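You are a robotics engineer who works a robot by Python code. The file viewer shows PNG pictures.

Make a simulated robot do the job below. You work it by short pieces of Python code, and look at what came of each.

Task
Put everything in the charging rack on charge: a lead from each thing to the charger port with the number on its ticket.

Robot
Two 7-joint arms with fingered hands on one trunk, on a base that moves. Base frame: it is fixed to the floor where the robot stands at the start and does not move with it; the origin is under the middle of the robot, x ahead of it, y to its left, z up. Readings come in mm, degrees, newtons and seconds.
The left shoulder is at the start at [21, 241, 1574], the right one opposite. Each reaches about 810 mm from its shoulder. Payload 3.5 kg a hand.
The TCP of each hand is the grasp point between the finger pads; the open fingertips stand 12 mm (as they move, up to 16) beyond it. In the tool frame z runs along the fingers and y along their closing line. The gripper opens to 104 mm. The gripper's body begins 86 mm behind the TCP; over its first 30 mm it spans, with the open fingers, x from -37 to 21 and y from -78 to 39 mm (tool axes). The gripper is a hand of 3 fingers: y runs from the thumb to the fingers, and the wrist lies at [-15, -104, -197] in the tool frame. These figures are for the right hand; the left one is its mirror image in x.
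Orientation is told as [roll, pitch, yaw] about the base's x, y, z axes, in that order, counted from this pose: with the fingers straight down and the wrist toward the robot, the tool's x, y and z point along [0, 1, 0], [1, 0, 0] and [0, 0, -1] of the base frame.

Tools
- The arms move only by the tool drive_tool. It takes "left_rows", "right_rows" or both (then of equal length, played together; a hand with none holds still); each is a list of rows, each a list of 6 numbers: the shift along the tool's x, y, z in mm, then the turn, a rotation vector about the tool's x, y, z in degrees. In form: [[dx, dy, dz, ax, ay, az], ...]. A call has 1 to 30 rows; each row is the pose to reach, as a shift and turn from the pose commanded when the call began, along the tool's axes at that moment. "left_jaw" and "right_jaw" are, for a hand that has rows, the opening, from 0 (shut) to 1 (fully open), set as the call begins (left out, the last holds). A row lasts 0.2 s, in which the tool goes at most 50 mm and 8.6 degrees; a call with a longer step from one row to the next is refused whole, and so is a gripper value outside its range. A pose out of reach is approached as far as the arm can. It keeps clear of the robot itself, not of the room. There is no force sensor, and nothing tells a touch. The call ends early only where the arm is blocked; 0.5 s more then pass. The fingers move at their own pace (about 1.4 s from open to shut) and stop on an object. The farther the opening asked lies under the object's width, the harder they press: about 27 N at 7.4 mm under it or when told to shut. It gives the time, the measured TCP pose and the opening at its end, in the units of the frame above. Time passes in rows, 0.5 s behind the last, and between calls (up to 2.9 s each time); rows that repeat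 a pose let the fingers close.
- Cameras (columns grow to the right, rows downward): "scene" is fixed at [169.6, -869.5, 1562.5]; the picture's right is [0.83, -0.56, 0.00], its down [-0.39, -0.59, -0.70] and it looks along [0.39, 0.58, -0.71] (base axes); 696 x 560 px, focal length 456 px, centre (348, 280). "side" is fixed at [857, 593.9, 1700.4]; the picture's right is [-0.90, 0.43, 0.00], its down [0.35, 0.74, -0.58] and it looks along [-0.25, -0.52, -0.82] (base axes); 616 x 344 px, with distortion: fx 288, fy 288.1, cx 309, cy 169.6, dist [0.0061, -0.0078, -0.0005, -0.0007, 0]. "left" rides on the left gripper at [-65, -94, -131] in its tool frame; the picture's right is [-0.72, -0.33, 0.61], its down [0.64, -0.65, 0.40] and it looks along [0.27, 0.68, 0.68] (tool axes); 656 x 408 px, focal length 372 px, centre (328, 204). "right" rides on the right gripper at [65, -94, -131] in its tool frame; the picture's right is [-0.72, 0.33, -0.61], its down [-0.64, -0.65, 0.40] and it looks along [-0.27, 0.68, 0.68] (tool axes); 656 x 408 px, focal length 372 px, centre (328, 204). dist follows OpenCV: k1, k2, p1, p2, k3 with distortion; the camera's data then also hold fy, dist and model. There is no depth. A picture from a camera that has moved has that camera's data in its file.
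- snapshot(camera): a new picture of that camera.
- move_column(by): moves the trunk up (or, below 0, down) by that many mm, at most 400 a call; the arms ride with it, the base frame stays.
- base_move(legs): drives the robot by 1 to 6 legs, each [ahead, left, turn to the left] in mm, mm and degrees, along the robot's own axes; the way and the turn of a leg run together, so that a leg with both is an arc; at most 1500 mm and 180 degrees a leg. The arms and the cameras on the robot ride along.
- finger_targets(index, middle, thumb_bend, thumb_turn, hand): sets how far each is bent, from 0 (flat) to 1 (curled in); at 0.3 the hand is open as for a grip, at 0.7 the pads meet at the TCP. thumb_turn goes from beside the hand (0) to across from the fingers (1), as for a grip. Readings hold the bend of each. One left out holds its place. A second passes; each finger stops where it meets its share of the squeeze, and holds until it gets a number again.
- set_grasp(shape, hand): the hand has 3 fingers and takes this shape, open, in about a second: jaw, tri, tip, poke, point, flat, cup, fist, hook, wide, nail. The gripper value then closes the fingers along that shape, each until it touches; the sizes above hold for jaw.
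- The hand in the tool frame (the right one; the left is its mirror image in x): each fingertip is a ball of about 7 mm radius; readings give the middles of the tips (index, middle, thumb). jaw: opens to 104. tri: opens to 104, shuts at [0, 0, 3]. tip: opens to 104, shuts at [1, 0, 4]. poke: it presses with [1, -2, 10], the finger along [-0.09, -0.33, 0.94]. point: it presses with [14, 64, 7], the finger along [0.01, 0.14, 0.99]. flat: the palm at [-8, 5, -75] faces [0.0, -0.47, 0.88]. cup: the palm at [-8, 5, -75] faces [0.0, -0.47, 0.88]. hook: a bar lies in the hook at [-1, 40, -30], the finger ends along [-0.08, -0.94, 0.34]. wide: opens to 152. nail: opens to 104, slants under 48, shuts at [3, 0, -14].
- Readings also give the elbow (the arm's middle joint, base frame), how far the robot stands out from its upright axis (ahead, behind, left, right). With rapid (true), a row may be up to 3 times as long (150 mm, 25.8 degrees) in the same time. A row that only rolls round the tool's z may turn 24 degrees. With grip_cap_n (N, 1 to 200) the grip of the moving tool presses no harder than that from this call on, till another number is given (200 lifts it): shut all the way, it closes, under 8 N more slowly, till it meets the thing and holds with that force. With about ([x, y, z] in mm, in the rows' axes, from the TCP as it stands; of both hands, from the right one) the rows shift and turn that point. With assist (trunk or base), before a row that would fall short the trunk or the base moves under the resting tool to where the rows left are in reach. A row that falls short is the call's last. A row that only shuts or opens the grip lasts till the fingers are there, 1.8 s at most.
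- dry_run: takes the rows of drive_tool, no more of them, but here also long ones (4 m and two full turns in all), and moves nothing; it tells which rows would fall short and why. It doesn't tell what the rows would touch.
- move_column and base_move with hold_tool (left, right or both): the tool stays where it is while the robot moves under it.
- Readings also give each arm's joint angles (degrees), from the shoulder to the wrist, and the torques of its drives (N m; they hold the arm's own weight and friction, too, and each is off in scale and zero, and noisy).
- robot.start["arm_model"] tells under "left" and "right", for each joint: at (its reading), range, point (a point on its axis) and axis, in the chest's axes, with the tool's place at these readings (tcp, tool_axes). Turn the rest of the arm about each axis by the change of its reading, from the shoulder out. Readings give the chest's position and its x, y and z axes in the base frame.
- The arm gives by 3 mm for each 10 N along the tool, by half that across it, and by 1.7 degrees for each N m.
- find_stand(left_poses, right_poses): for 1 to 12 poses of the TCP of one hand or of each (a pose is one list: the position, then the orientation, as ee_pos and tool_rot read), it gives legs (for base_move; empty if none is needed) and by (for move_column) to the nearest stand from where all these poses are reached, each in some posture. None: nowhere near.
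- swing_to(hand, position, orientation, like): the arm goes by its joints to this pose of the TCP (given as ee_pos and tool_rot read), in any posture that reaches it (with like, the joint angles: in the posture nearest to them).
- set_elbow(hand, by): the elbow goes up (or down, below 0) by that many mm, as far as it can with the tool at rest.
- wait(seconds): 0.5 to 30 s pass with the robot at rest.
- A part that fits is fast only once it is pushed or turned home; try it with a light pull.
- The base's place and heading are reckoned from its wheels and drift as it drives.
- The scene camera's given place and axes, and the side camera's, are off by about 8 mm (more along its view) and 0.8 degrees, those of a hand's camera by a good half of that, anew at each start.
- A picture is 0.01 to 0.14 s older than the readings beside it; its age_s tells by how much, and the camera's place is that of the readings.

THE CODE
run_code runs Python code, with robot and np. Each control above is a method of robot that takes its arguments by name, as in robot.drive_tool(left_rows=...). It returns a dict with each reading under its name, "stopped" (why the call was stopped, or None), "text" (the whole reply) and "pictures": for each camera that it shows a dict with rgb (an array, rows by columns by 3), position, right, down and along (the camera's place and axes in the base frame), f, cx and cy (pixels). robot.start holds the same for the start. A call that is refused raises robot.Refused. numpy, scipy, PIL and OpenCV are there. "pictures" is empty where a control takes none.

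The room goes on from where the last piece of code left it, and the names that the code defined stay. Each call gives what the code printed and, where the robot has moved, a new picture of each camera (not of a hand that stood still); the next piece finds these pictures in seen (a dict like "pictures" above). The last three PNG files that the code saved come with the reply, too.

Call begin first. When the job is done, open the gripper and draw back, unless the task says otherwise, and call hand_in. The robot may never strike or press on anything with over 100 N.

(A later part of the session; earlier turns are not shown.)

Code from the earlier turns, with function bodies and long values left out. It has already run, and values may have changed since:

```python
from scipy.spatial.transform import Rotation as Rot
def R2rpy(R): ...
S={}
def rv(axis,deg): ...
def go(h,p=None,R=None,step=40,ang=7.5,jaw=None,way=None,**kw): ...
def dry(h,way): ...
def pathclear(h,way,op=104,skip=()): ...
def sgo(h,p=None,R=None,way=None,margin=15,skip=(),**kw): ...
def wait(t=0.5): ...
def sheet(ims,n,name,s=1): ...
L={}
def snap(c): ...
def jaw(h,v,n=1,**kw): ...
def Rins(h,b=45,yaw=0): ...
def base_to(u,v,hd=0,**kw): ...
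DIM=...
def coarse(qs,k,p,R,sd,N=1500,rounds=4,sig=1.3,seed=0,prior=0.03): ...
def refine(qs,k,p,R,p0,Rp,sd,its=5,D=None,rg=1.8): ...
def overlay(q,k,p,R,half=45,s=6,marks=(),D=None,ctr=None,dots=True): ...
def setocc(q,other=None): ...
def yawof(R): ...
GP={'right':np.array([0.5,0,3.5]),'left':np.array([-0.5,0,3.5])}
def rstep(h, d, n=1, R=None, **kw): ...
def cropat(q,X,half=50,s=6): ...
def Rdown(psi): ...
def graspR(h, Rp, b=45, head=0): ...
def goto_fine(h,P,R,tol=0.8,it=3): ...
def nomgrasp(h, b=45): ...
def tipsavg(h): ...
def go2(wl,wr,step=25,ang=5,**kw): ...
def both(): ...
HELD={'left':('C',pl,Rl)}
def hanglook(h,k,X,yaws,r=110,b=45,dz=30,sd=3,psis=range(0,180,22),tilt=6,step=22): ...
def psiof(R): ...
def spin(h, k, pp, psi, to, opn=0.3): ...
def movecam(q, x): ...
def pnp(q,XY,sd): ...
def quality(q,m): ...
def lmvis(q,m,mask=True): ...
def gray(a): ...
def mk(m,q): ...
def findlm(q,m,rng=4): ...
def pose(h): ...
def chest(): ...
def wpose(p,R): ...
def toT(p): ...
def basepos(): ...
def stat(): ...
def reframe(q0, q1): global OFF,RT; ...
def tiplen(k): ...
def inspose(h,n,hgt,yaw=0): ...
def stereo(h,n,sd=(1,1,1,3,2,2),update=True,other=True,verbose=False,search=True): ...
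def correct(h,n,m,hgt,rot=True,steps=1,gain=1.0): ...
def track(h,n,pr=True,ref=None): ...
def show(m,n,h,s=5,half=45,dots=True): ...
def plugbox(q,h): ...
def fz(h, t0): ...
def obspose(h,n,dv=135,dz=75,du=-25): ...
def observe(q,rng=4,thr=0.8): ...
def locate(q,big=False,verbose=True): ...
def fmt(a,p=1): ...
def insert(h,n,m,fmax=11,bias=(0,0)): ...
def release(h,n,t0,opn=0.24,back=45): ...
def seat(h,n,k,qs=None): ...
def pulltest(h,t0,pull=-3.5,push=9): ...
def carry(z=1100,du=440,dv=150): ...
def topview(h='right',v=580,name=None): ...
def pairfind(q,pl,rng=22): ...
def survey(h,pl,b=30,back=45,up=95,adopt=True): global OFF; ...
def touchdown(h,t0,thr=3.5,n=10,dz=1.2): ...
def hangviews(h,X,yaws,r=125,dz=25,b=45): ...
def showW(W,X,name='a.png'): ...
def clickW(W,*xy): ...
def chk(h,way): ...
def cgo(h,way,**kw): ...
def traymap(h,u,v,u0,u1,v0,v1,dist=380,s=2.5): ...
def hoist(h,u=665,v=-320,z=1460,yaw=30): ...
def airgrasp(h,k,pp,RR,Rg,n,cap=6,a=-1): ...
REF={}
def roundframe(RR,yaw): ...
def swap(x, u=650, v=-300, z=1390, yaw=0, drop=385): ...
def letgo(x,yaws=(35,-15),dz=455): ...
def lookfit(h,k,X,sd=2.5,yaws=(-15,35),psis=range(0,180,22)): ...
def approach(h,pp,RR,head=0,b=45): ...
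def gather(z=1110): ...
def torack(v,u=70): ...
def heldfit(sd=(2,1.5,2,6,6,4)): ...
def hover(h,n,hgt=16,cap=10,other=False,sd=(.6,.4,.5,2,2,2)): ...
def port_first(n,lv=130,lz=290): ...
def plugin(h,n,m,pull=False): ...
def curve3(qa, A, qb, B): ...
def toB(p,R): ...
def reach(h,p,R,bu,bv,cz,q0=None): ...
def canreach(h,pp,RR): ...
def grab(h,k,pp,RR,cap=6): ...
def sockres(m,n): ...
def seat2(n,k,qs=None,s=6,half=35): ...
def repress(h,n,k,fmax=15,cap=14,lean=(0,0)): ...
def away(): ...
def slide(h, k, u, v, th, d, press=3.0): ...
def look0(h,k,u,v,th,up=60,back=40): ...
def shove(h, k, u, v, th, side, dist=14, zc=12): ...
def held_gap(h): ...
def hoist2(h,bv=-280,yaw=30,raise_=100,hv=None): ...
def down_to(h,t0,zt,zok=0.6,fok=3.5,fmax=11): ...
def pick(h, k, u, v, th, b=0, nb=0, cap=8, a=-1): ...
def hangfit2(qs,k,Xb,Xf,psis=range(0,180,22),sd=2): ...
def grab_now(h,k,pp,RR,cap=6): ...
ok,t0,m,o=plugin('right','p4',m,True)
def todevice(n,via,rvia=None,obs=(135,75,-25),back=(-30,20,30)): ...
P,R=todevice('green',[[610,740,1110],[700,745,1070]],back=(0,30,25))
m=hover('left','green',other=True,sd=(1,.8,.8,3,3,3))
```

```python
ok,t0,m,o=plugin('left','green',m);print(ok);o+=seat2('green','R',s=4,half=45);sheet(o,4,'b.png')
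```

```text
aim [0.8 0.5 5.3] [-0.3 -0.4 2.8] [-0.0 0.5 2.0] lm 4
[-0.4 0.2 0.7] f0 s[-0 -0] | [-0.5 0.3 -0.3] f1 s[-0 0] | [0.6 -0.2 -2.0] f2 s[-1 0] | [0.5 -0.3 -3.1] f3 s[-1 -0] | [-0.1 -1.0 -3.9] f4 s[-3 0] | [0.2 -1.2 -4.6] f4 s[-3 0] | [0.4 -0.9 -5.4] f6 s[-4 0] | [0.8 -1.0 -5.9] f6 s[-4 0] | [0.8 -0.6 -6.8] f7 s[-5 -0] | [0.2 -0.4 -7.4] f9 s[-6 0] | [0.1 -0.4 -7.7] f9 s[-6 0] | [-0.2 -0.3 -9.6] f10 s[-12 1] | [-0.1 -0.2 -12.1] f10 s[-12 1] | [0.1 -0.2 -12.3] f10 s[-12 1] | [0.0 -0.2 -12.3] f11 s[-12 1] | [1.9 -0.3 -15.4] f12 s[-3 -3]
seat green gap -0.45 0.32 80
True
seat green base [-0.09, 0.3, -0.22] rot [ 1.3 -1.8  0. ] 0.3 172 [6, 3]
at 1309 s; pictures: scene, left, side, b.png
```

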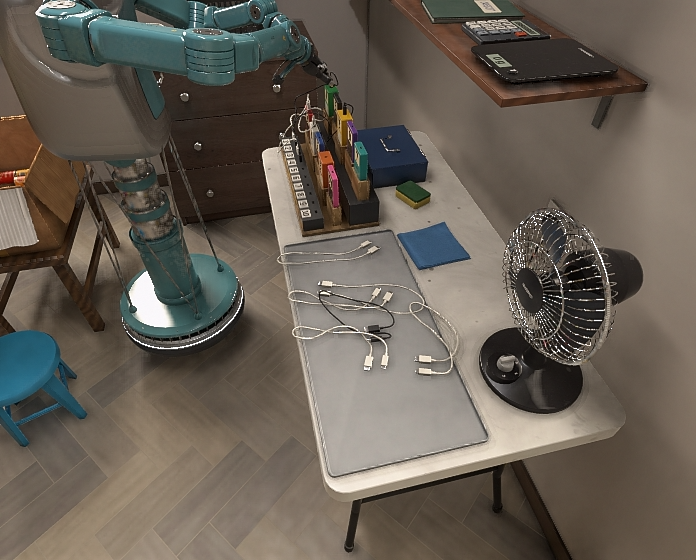

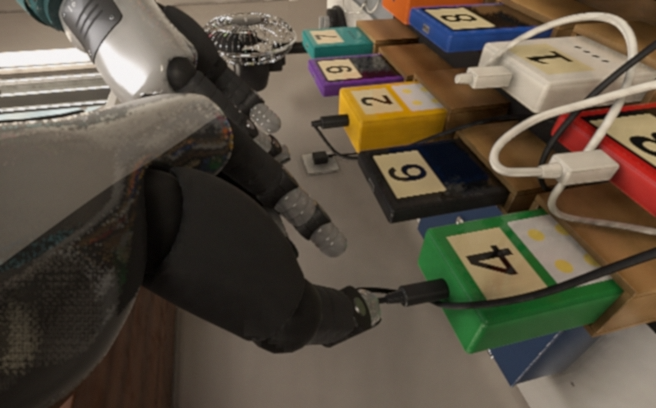

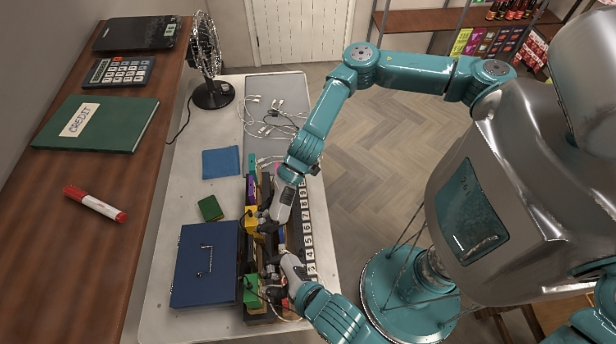

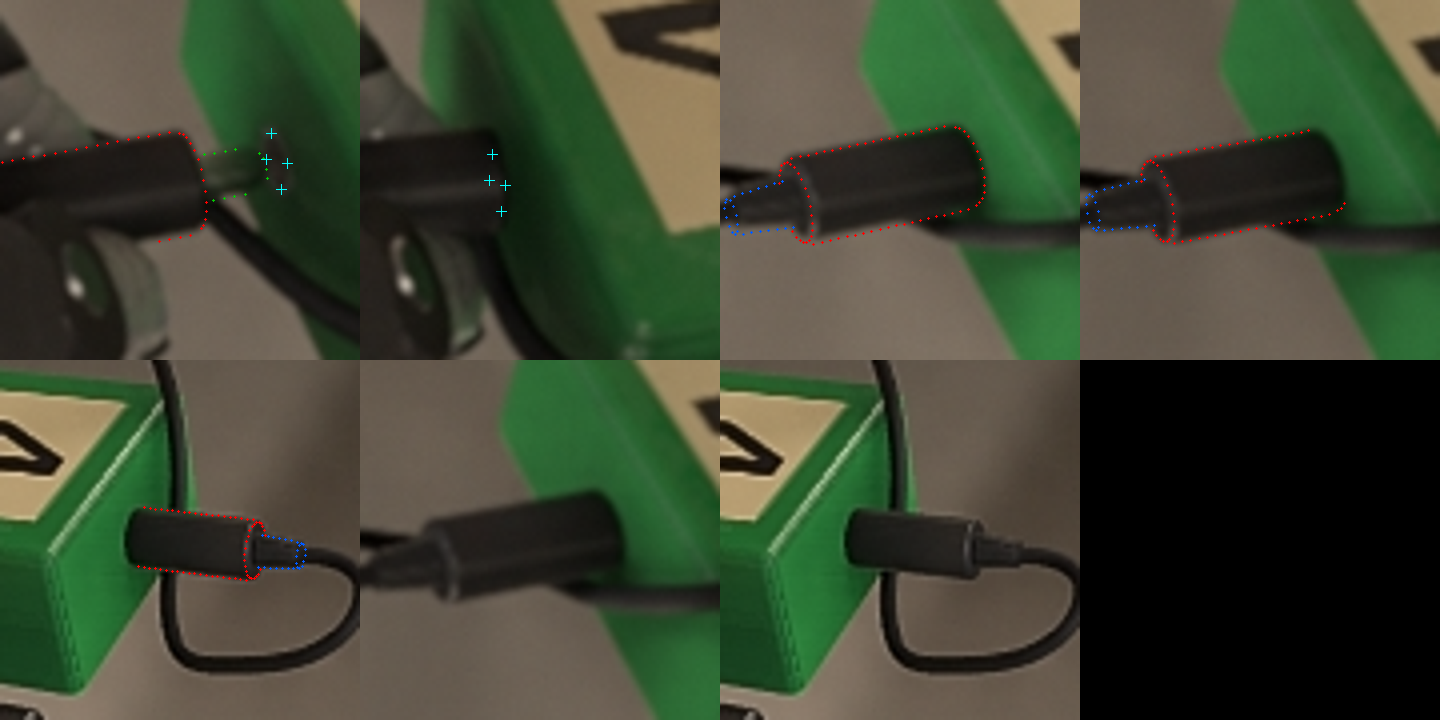

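```python
away()
base_to(70,-300);base_to(150,-300)
q,im=traymap('left',640,-220,480,800,-330,-20,dist=360,s=2.5);im.save('a.png')
```

```text
at 1321 s; pictures: scene, right, left, side, a.png
```

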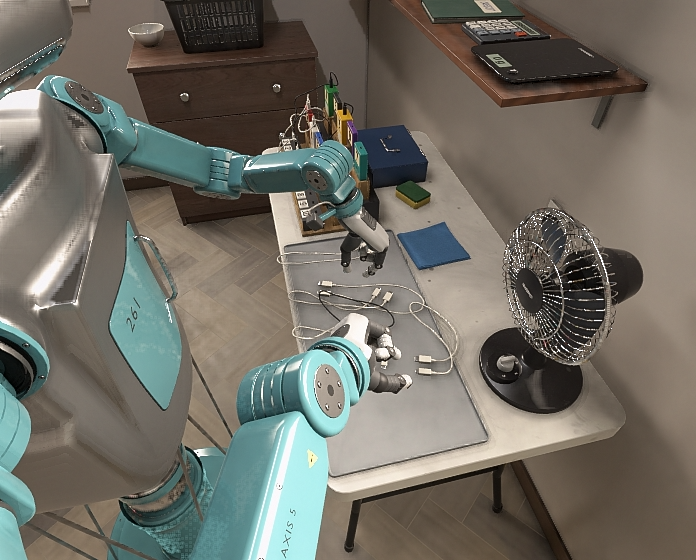

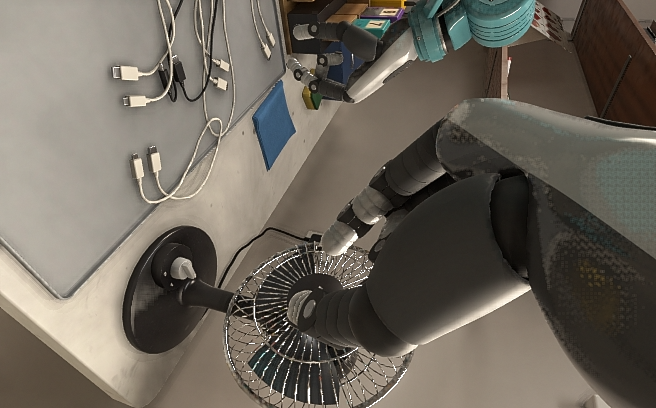

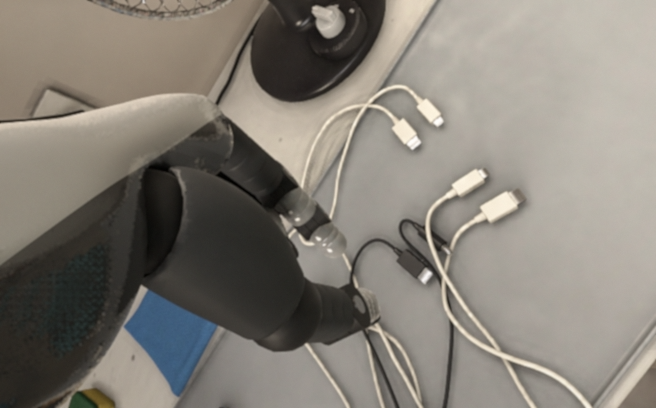

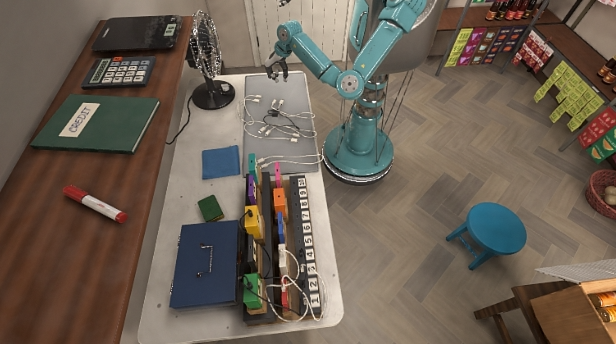

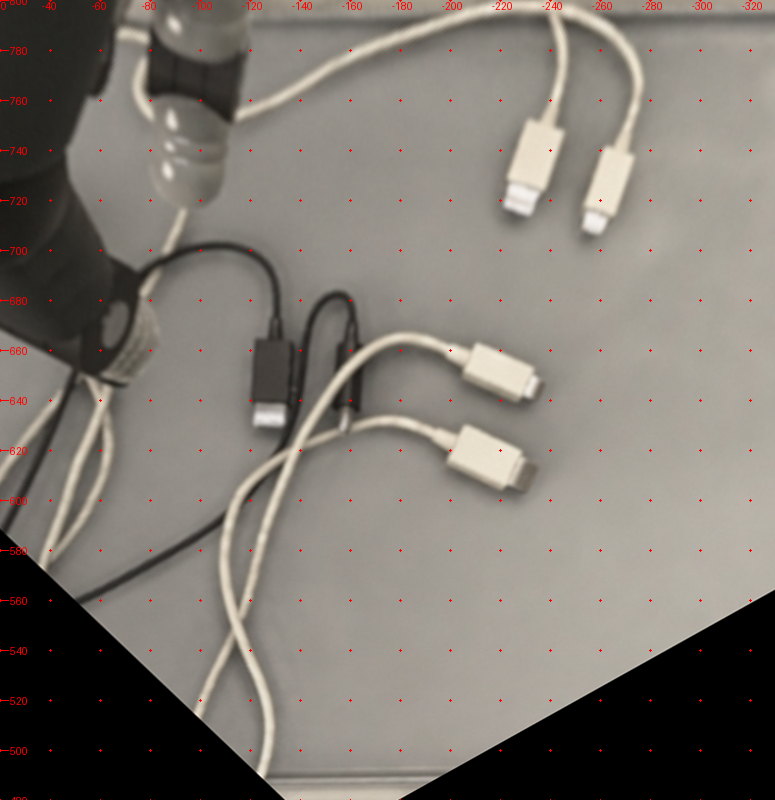

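```python
u,v,th,im=look0('left','C',652,-219,-112,up=45,back=32)
o=pick('left','C',u,v,th,nb=-1);sheet(o,3,'a.png')
```

```text
plug [ 653.  -218.3  747.9] -113.6 4.47 0.59 110
plug [ 653.  -218.4  747.9] -113.9 4.35 0.74 105
plug [ 654.  -218.1  747.9] -113.8 4.19 0.7 108
down 6.0:-0 6.4:-0 2.8:0 2.1:0 2.0:2
down 2.1:3 1.9:6 2.2:9 1.7:12
at [0.9 -1.5 1.7]
gap 12.8 [[-0.8, 11.6, 3.8], [8.7, -3.4, -58.0], [-0.9, -11.8, 3.6]]
held left offs(a,w,n) [0.5 0.3 3.9] rot [-2.2  1.6 -0.8] 3.25 0.37 47 [0.3 0.6 0.8 2.7 2.4 1.8]
at 1337 s; pictures: scene, left, side, a.png
```

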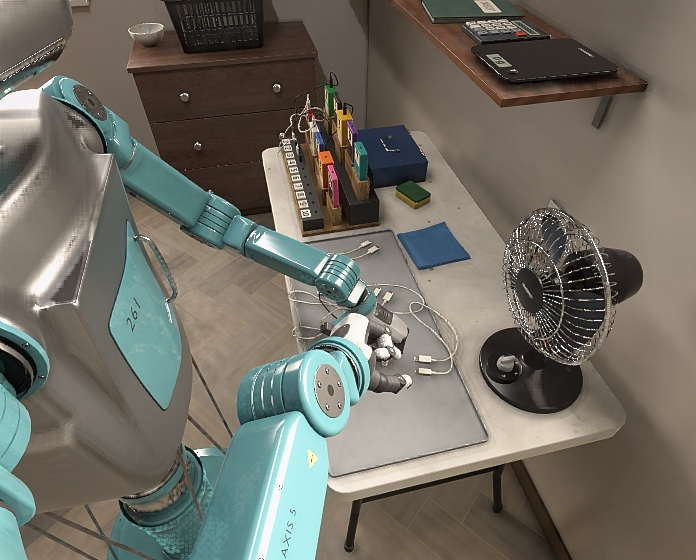

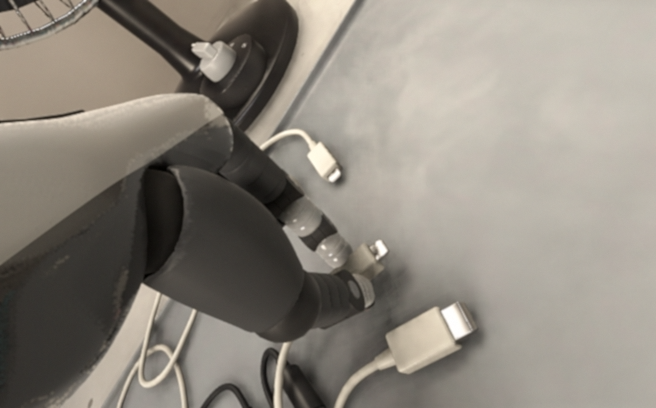

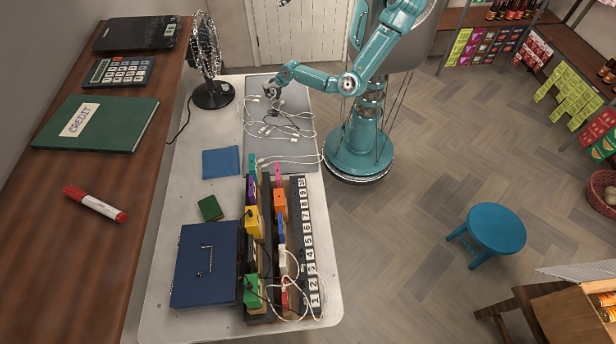

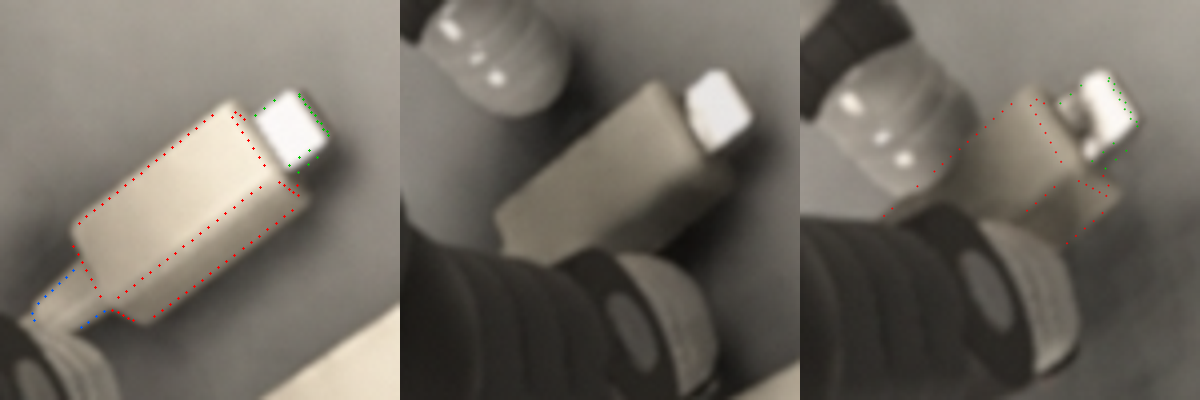

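```python
X=hoist2('left',None,hv=-260,raise_=0);print(X)
if held_gap('left')>7:
    X=X+[0,0,10];W=hangviews('right',X,(-30,20));showW(W,X);print(held_gap('left'))
```

```text
gap 12.8
gap 12.1
[ 661.2 -258.6  936.6]
11.9
at 1354 s; pictures: scene, right, left, side, a.png
```

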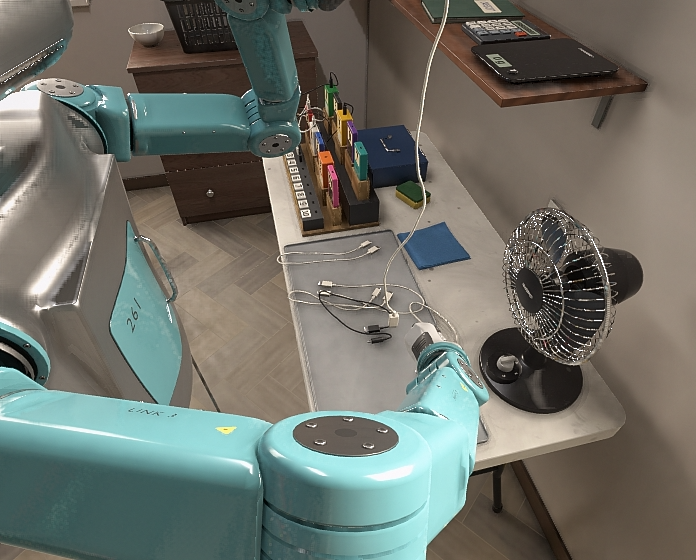

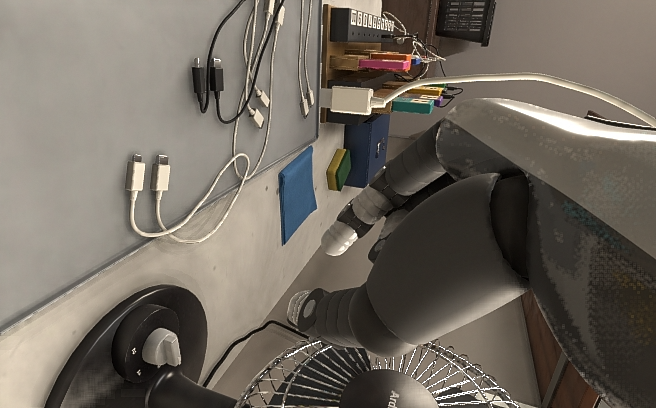

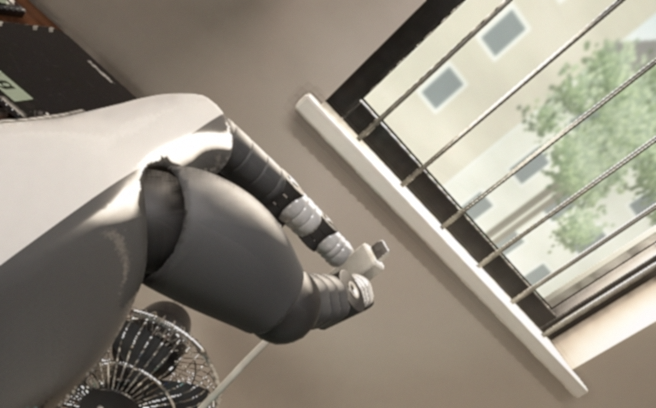

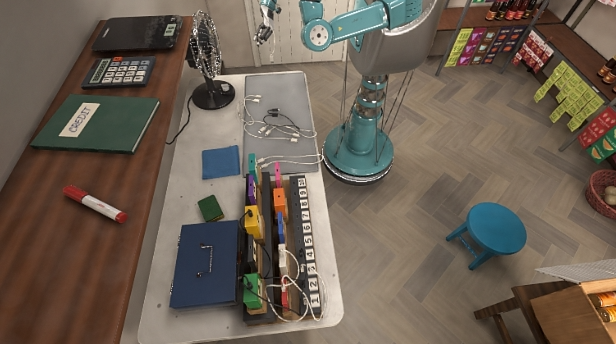

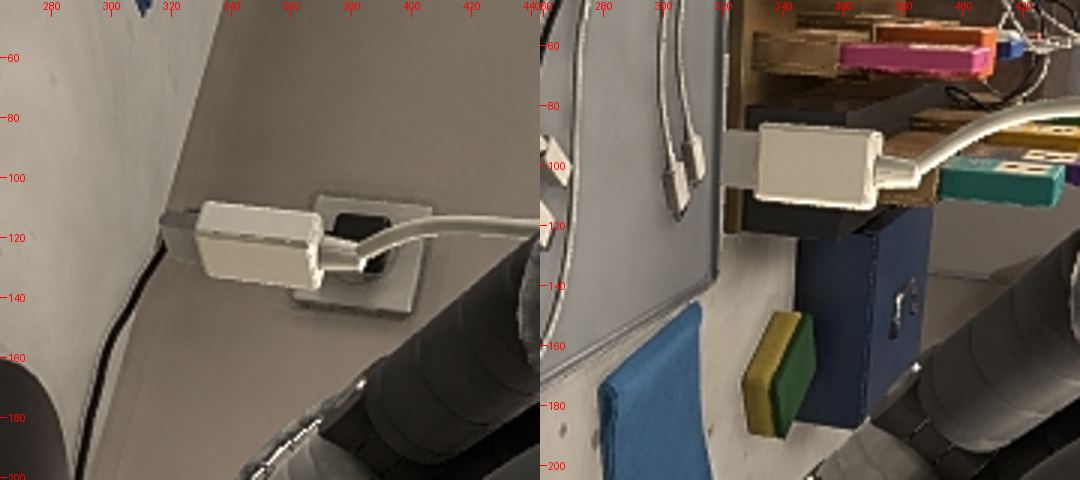

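```python
Xb,e1=clickW(W,(318,252),(876,170));Xf,e2=clickW(W,(197,238),(758,162));print(Xb,Xf,e1,e2)
pp,RR=hangfit2(W,'A',Xb,Xf);print(psiof(RR)-90,canreach('right',pp,RR));sheet([overlay(q,'A',pp,RR,36,5) for q in W],2,'a.png')
```

```text
[ 642.3 -270.2  963. ] [ 642.8 -269.7  936.1] [0.0, 0.0] [0.3, 0.3]
hang [ 642.7 -270.   950.5] axis [0.0, 0.0, -1.0] psi 167.9 [(0, 4.99), (154, 4.93), (176, 4.92), (22, 4.8)] 0.36 [0.1 0.1 0.1 0.8 0.5 0.3]
77.94487128900599 False
at 1354 s; pictures: scene, side, a.png
```

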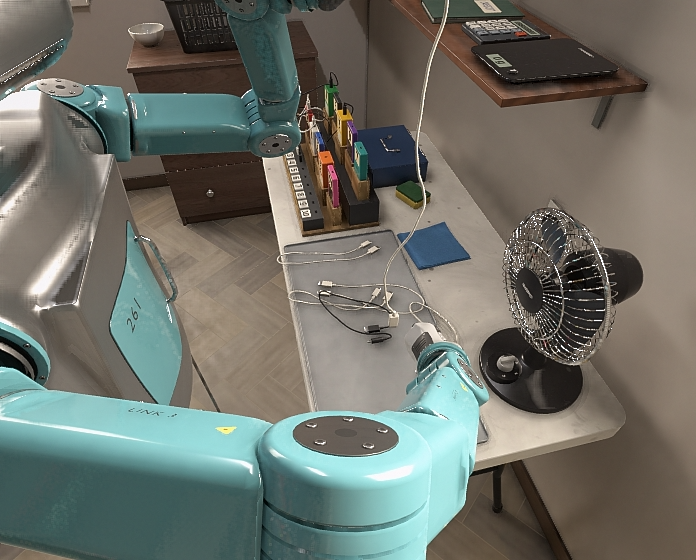

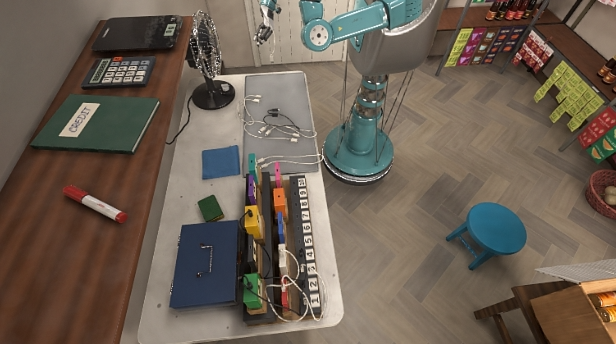

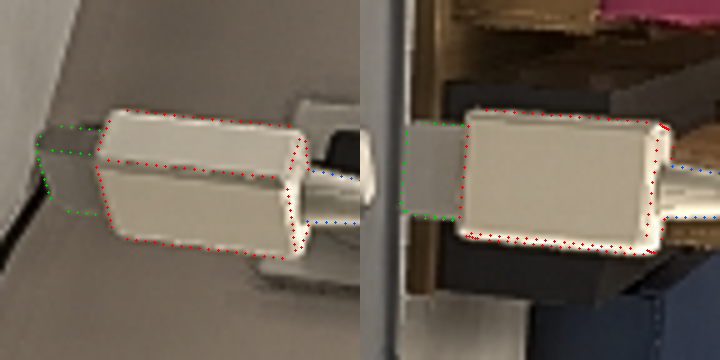

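```python
def tightway(h,pp,RR):
    Rg,n=graspR(h,RR,45,0);Pg=pp-Rg@GP[h];R0_=pose(h)[1];Rm=Rot.from_matrix([R0_,Rg]).mean().as_matrix()
    d0=pose(h)[0]-pp;d1=-58*n-15*Rg[:,1];dm=(d0+d1)/2;dm*=max(1,80/np.linalg.norm(dm))
    return [(pp+dm,Rm),(pp+d1,Rg),(Pg-50*n,Rg)],Rg,n,Pg
def grab_now(h,k,pp,RR,cap=6):
    way,Rg,n,Pg=tightway(h,pp,RR);chk(h,way+[(Pg,Rg)]);jaw(h,(2*DIM[k]['hw']+15)/104);sgo(h,way=way,step=20,ang=6)
    return airgrasp(h,k,pp,RR,Rg,n,cap=cap)
def airgrasp(h,k,pp,RR,Rg,n,cap=6,a=-1):
    Pg=pp+a*RR[:,0]-Rg@GP[h]
    go(h,Pg-25*n,Rg,step=12);goto_fine(h,Pg-25*n,Rg,it=1);rstep(h,Pg-pose(h)[0],3,Rg);wait(1)
    q=setocc(snap(h));p2,R2,s_=coarse([q],k,pp,RR,[1,1,1,3*(k!='R'),2,2]);p2,R2,inf=refine([q],k,p2,R2,pp,RR,[.7,.7,.7,3*(k!='R'),2,2])
    ray_=pp-q['position'];ray_/=np.linalg.norm(ray_);p2=p2-0.8*((p2-pp)@ray_)*ray_   # one view tells little of the depth
    pt,Rt=pose(h);d=p2+a*RR[:,0]-pt-Rt@GP[h];Rn=Rg@nomgrasp(h);print('moved',fmt(Rn.T@(p2-pp)),'off',fmt(Rn.T@d),round(s_,2),inf['rms'])
    o=[overlay(q,k,p2,R2,45,4)]
    if np.linalg.norm(d)>0.7: rstep(h,d)
    jaw(h,0,n=3,grip_cap_n=4)
    if cap!=4: jaw(h,0,n=2,grip_cap_n=cap)
    wait(0.5);print('gap',held_gap(h),S[h+'_fingertips'])
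    N=nomgrasp(h);HELD[h]=(k,GP[h]+N@[-a,0,0],N);q=setocc(snap(h));REF[h]=q
    return o+[cropat(q,pose(h)[0]+pose(h)[1]@GP[h],45,4)]
for dy in(0,-6,-12):
    way,Rg,n,Pg=tightway('right',pp,rv([0,0,1],dy)@RR);t=dry('right',way+[(Pg,Rg)]).split('\n')[0];print(dy,t,pathclear('right',way,31,()))
    if 'every row' in t:
        o=grab_now('right','A',pp,rv([0,0,1],dy)@RR);sheet(o,2,'a.png');break
print(held_gap('left'))
```

```text
0 every row is in reach (82.2, 'fan')
moved [-0.2 0.6 -0.3] off [-0.2 -0.8 1.4] 4.1 0.37
gap 15.1 [[-0.1, 12.6, 3.7], [-8.2, -1.6, -57.3], [-0.2, -13.1, 3.2]]
11.7
at 1365 s; pictures: scene, right, side, a.png
```

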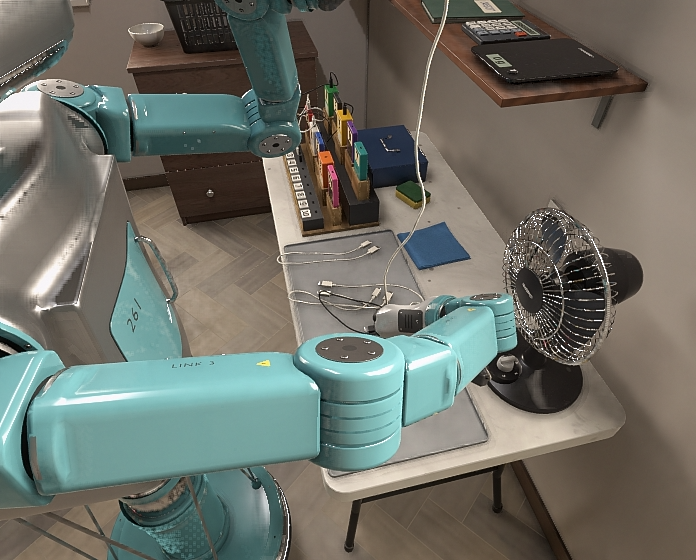

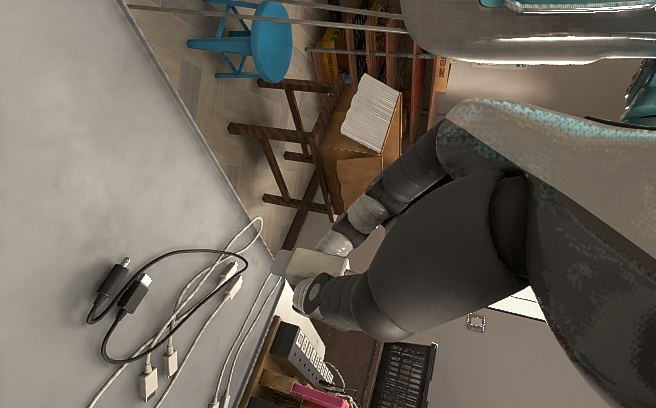

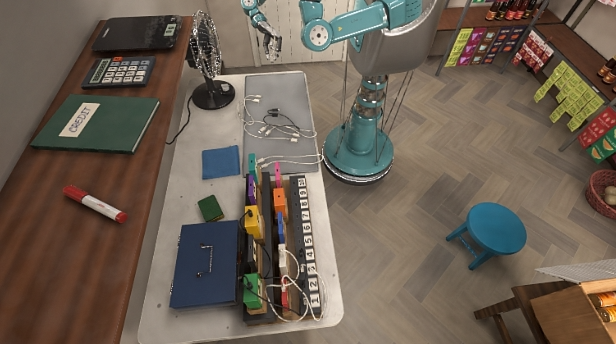

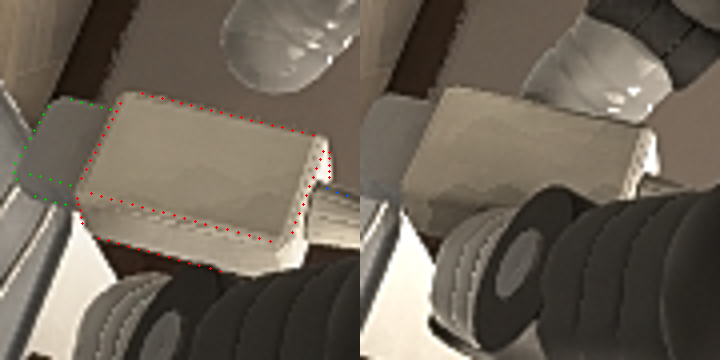

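```python
swap('left',u=665,v=-290,yaw=0);print(held_gap('left'),held_gap('right'))
W,X=letgo('left',dz=440);print(X,held_gap('right'))
```

```text
0.1 10.1
-1.5 15.0
go err left 3.1 0.4
[ 676.5 -268.9  948.9] 15.0
at 1390 s; pictures: scene, right, left, side, a.png
```

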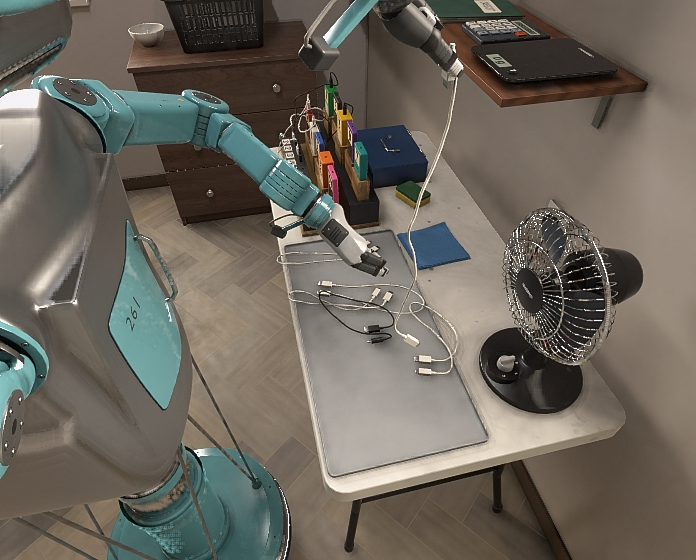

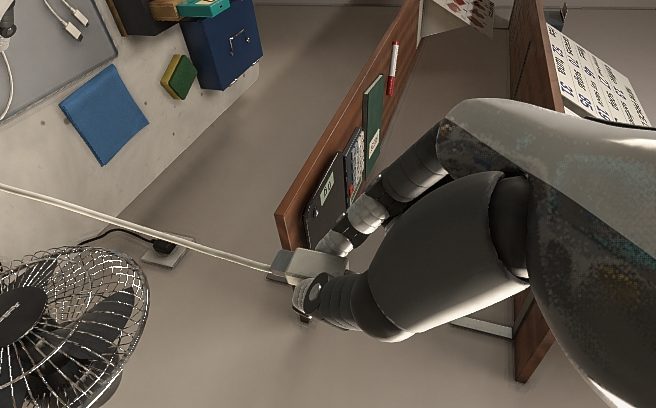

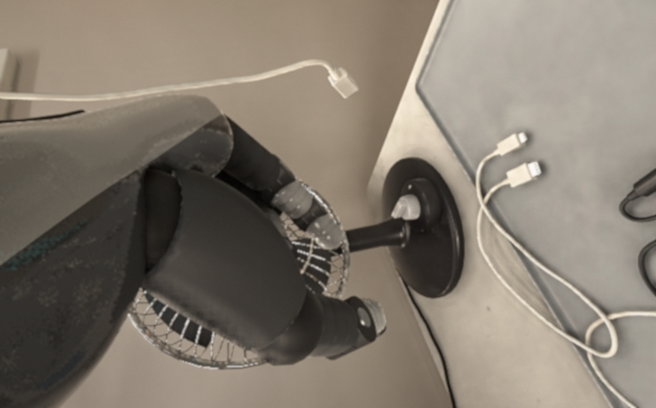

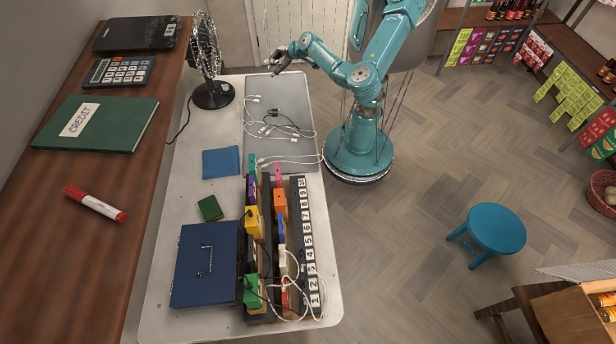

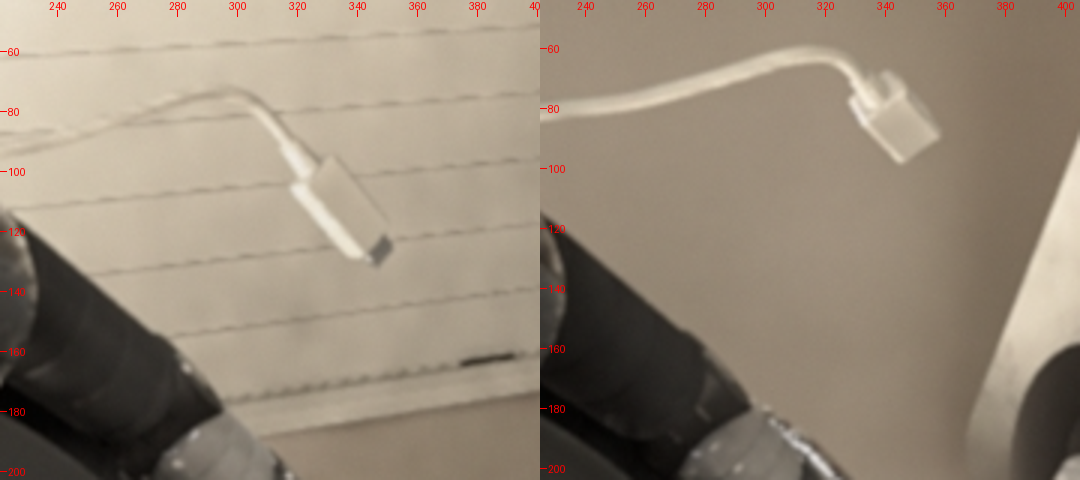

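```python
Xb,e1=clickW(W,(310,177),(876,98));Xf,e2=clickW(W,(368,240),(914,136));print(Xb,Xf,e1,e2,np.linalg.norm(Xb-Xf))
pp,RR=hangfit2(W,'C',Xb,Xf);print(RR);sheet([overlay(q,'C',pp,RR,30,6) for q in W],2,'a.png')
for head in(0,90,-90,180):
    Rg,n=graspR('left',RR,45,head);print(head,n,Rg.round(2).tolist(),pp+Rg@[15,-104,-197],dry('left',[(pp-50*n,Rg),(pp,Rg)]).split('\n')[0][:150])
```

```text
[ 659.6 -296.5  927.5] [ 676.8 -301.9  912. ] [0.6, 0.6] [0.4, 0.4] 23.80376332876706
hang [ 667.9 -298.5  920.3] axis [0.76, -0.23, -0.61] psi 7.7 [(0, 3.37), (176, 3.37), (22, 3.28), (154, 3.13)] 0.36 [0.2 0.1 0.2 1.4 0.7 0.4]
[[ 0.8  0.6 -0.1]
 [-0.2  0.1 -1. ]
 [-0.6  0.8  0.2]]
0 [ 0.1  1.  -0.2] [[-0.45, 0.64, 0.62], [0.85, 0.09, 0.52], [0.28, 0.76, -0.58]] [ 472.2 -398.1  960.4] left hand would fall short: row 1 (row 1: the arm would meet the robot's body; short by 6.0 mm and 3.0 degrees; another posture of the arm reaches the
90 [ 0.1  1.  -0.2] [[-0.45, 0.64, 0.62], [0.85, 0.09, 0.52], [0.28, 0.76, -0.58]] [ 472.2 -398.1  960.4] left hand would fall short: row 1 (row 1: the arm would meet the robot's body; short by 6.0 mm and 3.0 degrees; another posture of the arm reaches the
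-90 [-0.1 -1.   0.2] [[-0.62, -0.64, 0.45], [-0.52, -0.09, -0.85], [0.58, -0.76, -0.28]] [ 637.  -130.4 1063.9] every row is in reach
180 [-0.1 -1.   0.2] [[-0.62, -0.64, 0.45], [-0.52, -0.09, -0.85], [0.58, -0.76, -0.28]] [ 637.  -130.4 1063.9] every row is in reach
at 1390 s; pictures: scene, side, a.png
```

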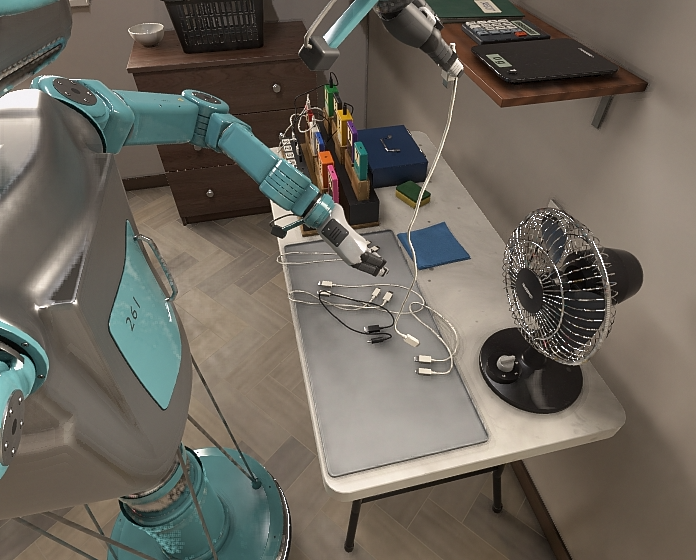

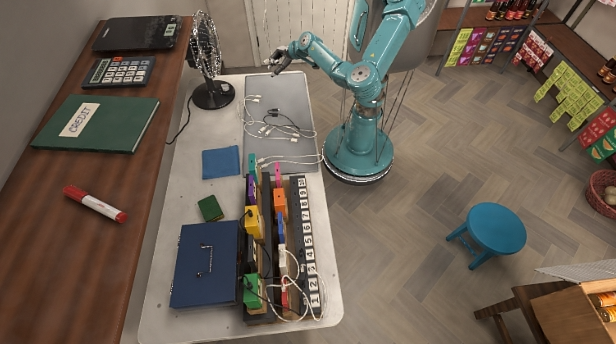

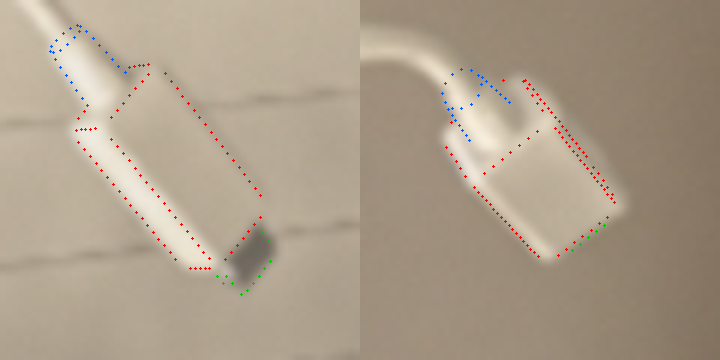

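```python
def tightway(h,pp,RR,head=0):
    Rg,n=graspR(h,RR,45,head);Pg=pp-Rg@GP[h];R0_=pose(h)[1];Rm=Rot.from_matrix([R0_,Rg]).mean().as_matrix()
    d0=pose(h)[0]-pp;d1=-58*n-15*Rg[:,1];dm=(d0+d1)/2;dm*=max(1,80/np.linalg.norm(dm))
    return [(pp+dm,Rm),(pp+d1,Rg),(Pg-50*n,Rg)],Rg,n,Pg
def grab_now(h,k,pp,RR,W,cap=6,head=0):
    way,Rg,n,Pg=tightway(h,pp,RR,head);chk(h,way+[(Pg,Rg)]);jaw(h,(2*DIM[k]['hw']+15)/104);sgo(h,way=way[:2],step=20,ang=6);wait(.5)
    q=setocc(snap(h));qs=W+[q];p,R,s_=coarse(qs,k,pp,RR,[1,1,1,4*(k!='R'),3,3],N=2000,rounds=4);p,R,inf=refine(qs,k,p,R,p,R,[3,3,3,10*(k!='R')+.01,4,4],its=4)
    print('refit',fmt(p-pp),np.degrees(Rot.from_matrix(RR.T@R).as_rotvec()).round(),round(s_,2),inf['rms']);o=[overlay(q,k,p,R,45,4)]
    if inf['rms']>0.75 or np.linalg.norm(p-pp)>3: sheet(o,1,'a.png');raise Exception('poor fit')
    Rg,n=graspR(h,R,45,yawof(np.c_[n,n]));go(h,p-Rg@GP[h]-48*n,Rg,step=15)
    return o+airgrasp(h,k,p,R,Rg,n,cap=cap)
o=grab_now('left','C',pp,RR,W,head=-90);sheet(o,3,'a.png');print(held_gap('right'))
```

```text
refit [0.0 0.0 -0.0] [ 0. -0.  0.] 3.37 0.36
moved [-0.2 -0.9 -1.0] off [-0.1 -0.2 0.9] 3.61 0.37
gap 12.9 [[-0.9, 12.4, 3.7], [9.0, -3.3, -58.0], [0.1, -11.1, 2.8]]
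15.0
at 1403 s; pictures: scene, left, side, a.png
```

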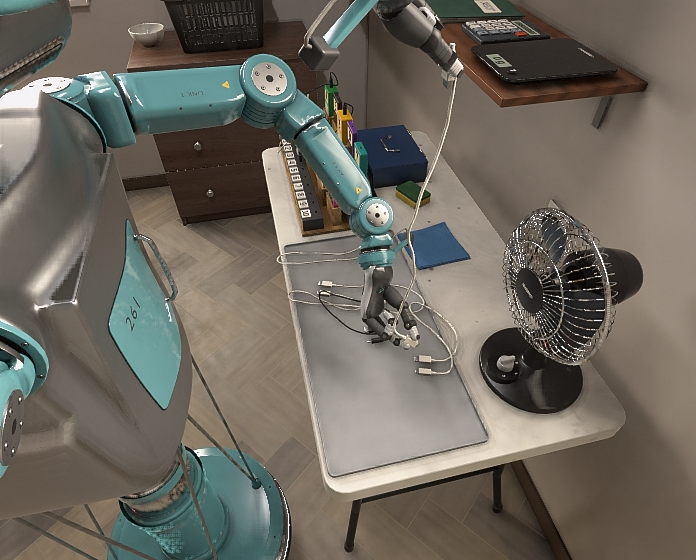

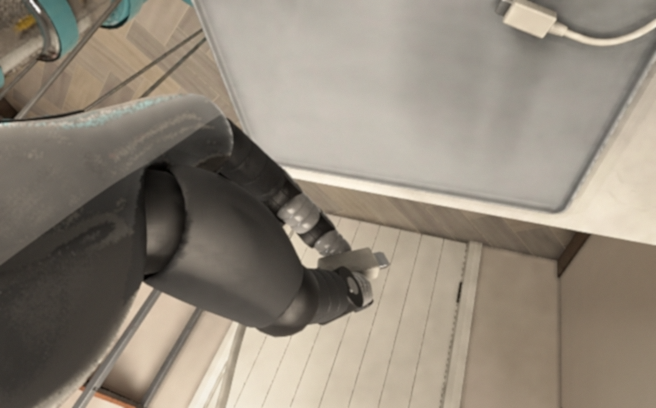

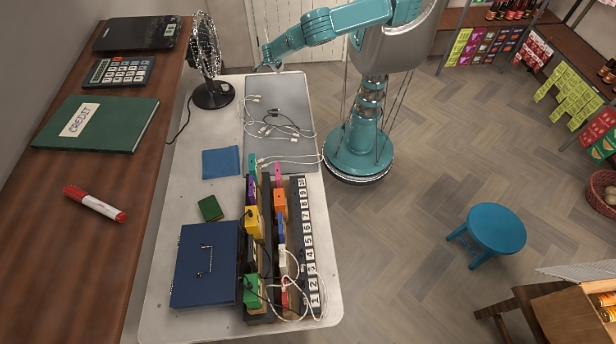

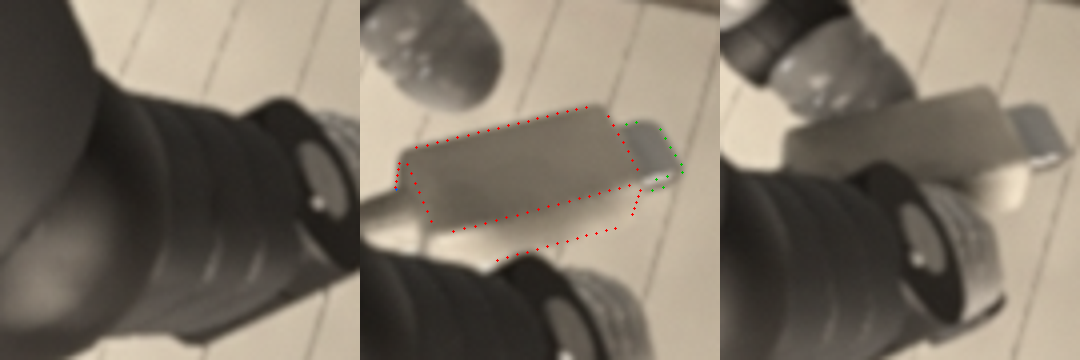

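```python
gather();torack(530)
o=heldfit(sd=(2,1.5,2.5,10,6,4));sheet(o,4,'a.png');print(held_gap('left'),held_gap('right'))
```

```text
loc right [-0.4  4.4  0.7] yaw 0.42 9 bad [] sd [0.41, 0.32, 0.27]
held left offs(a,w,n) [ 0.9 -1.4  0.1] rot [1.1 0.  1.3] 3.65 0.41 106 [0.1 0.1 0.1 1.8 0.7 0.8]
held right offs(a,w,n) [ 1.4  0.2 -0.6] rot [-0.8  1.2 -1.5] 3.32 0.36 129 [0.1 0.1 0.2 1.2 0.7 0.6]
12.8 15.0
at 1418 s; pictures: scene, right, left, side, a.png
```

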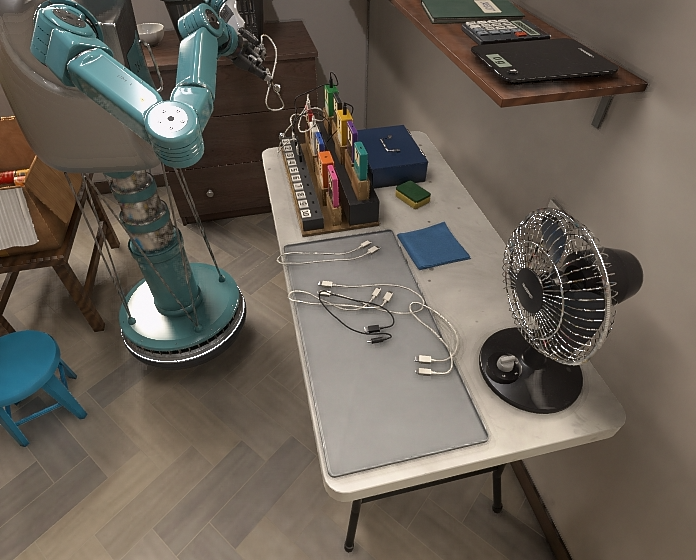

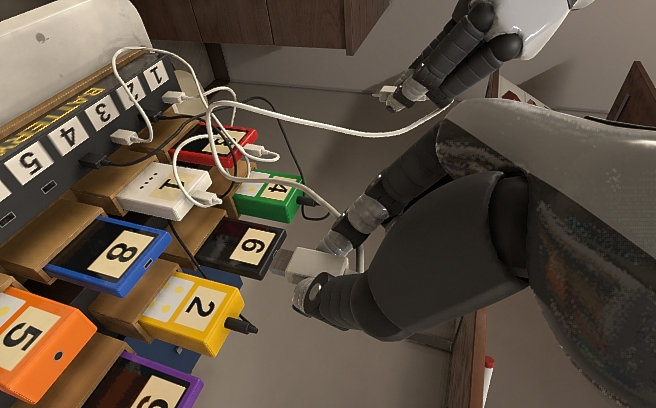

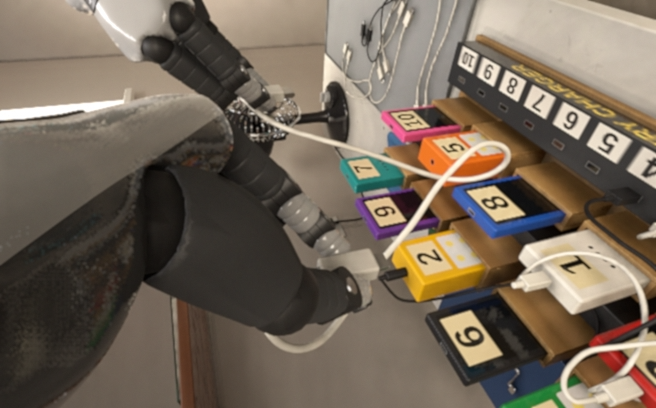

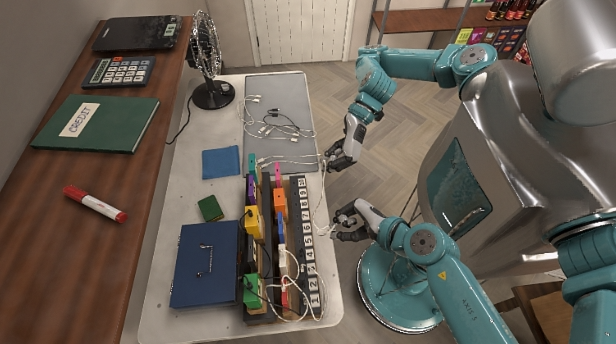

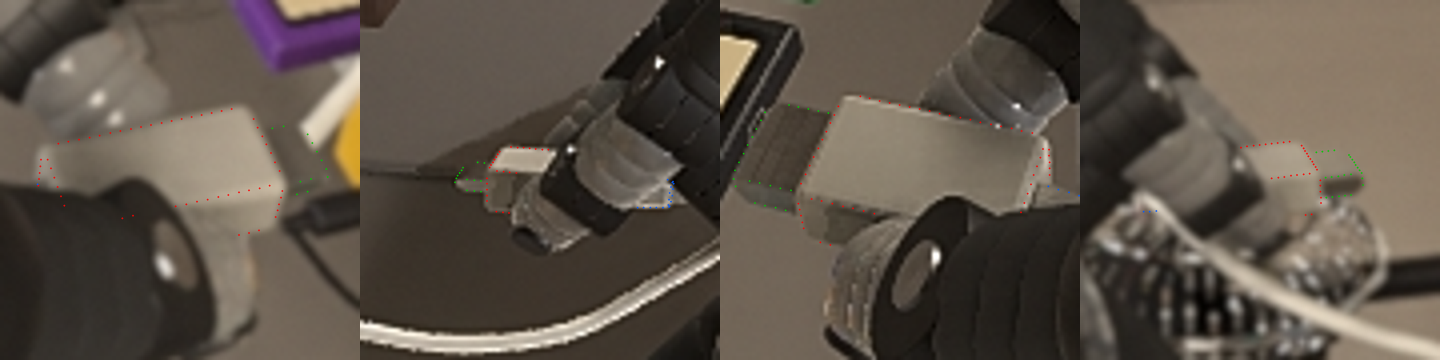

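```python
port_first('p6',lv=140,lz=275);m=hover('right','p6');sheet(m['o'],2,'a.png');print(m['qs'][0]['nlm'],held_gap('left'))
```

```text
tip [-0.45 -1.16 17.43] rot [-3.3  0.4 -3.3] slip [-0.4  0.2 -0.2  3.4  0.7 -3.4] rms 0.27 80
7 11.7
at 1425 s; pictures: scene, right, left, side, a.png
```

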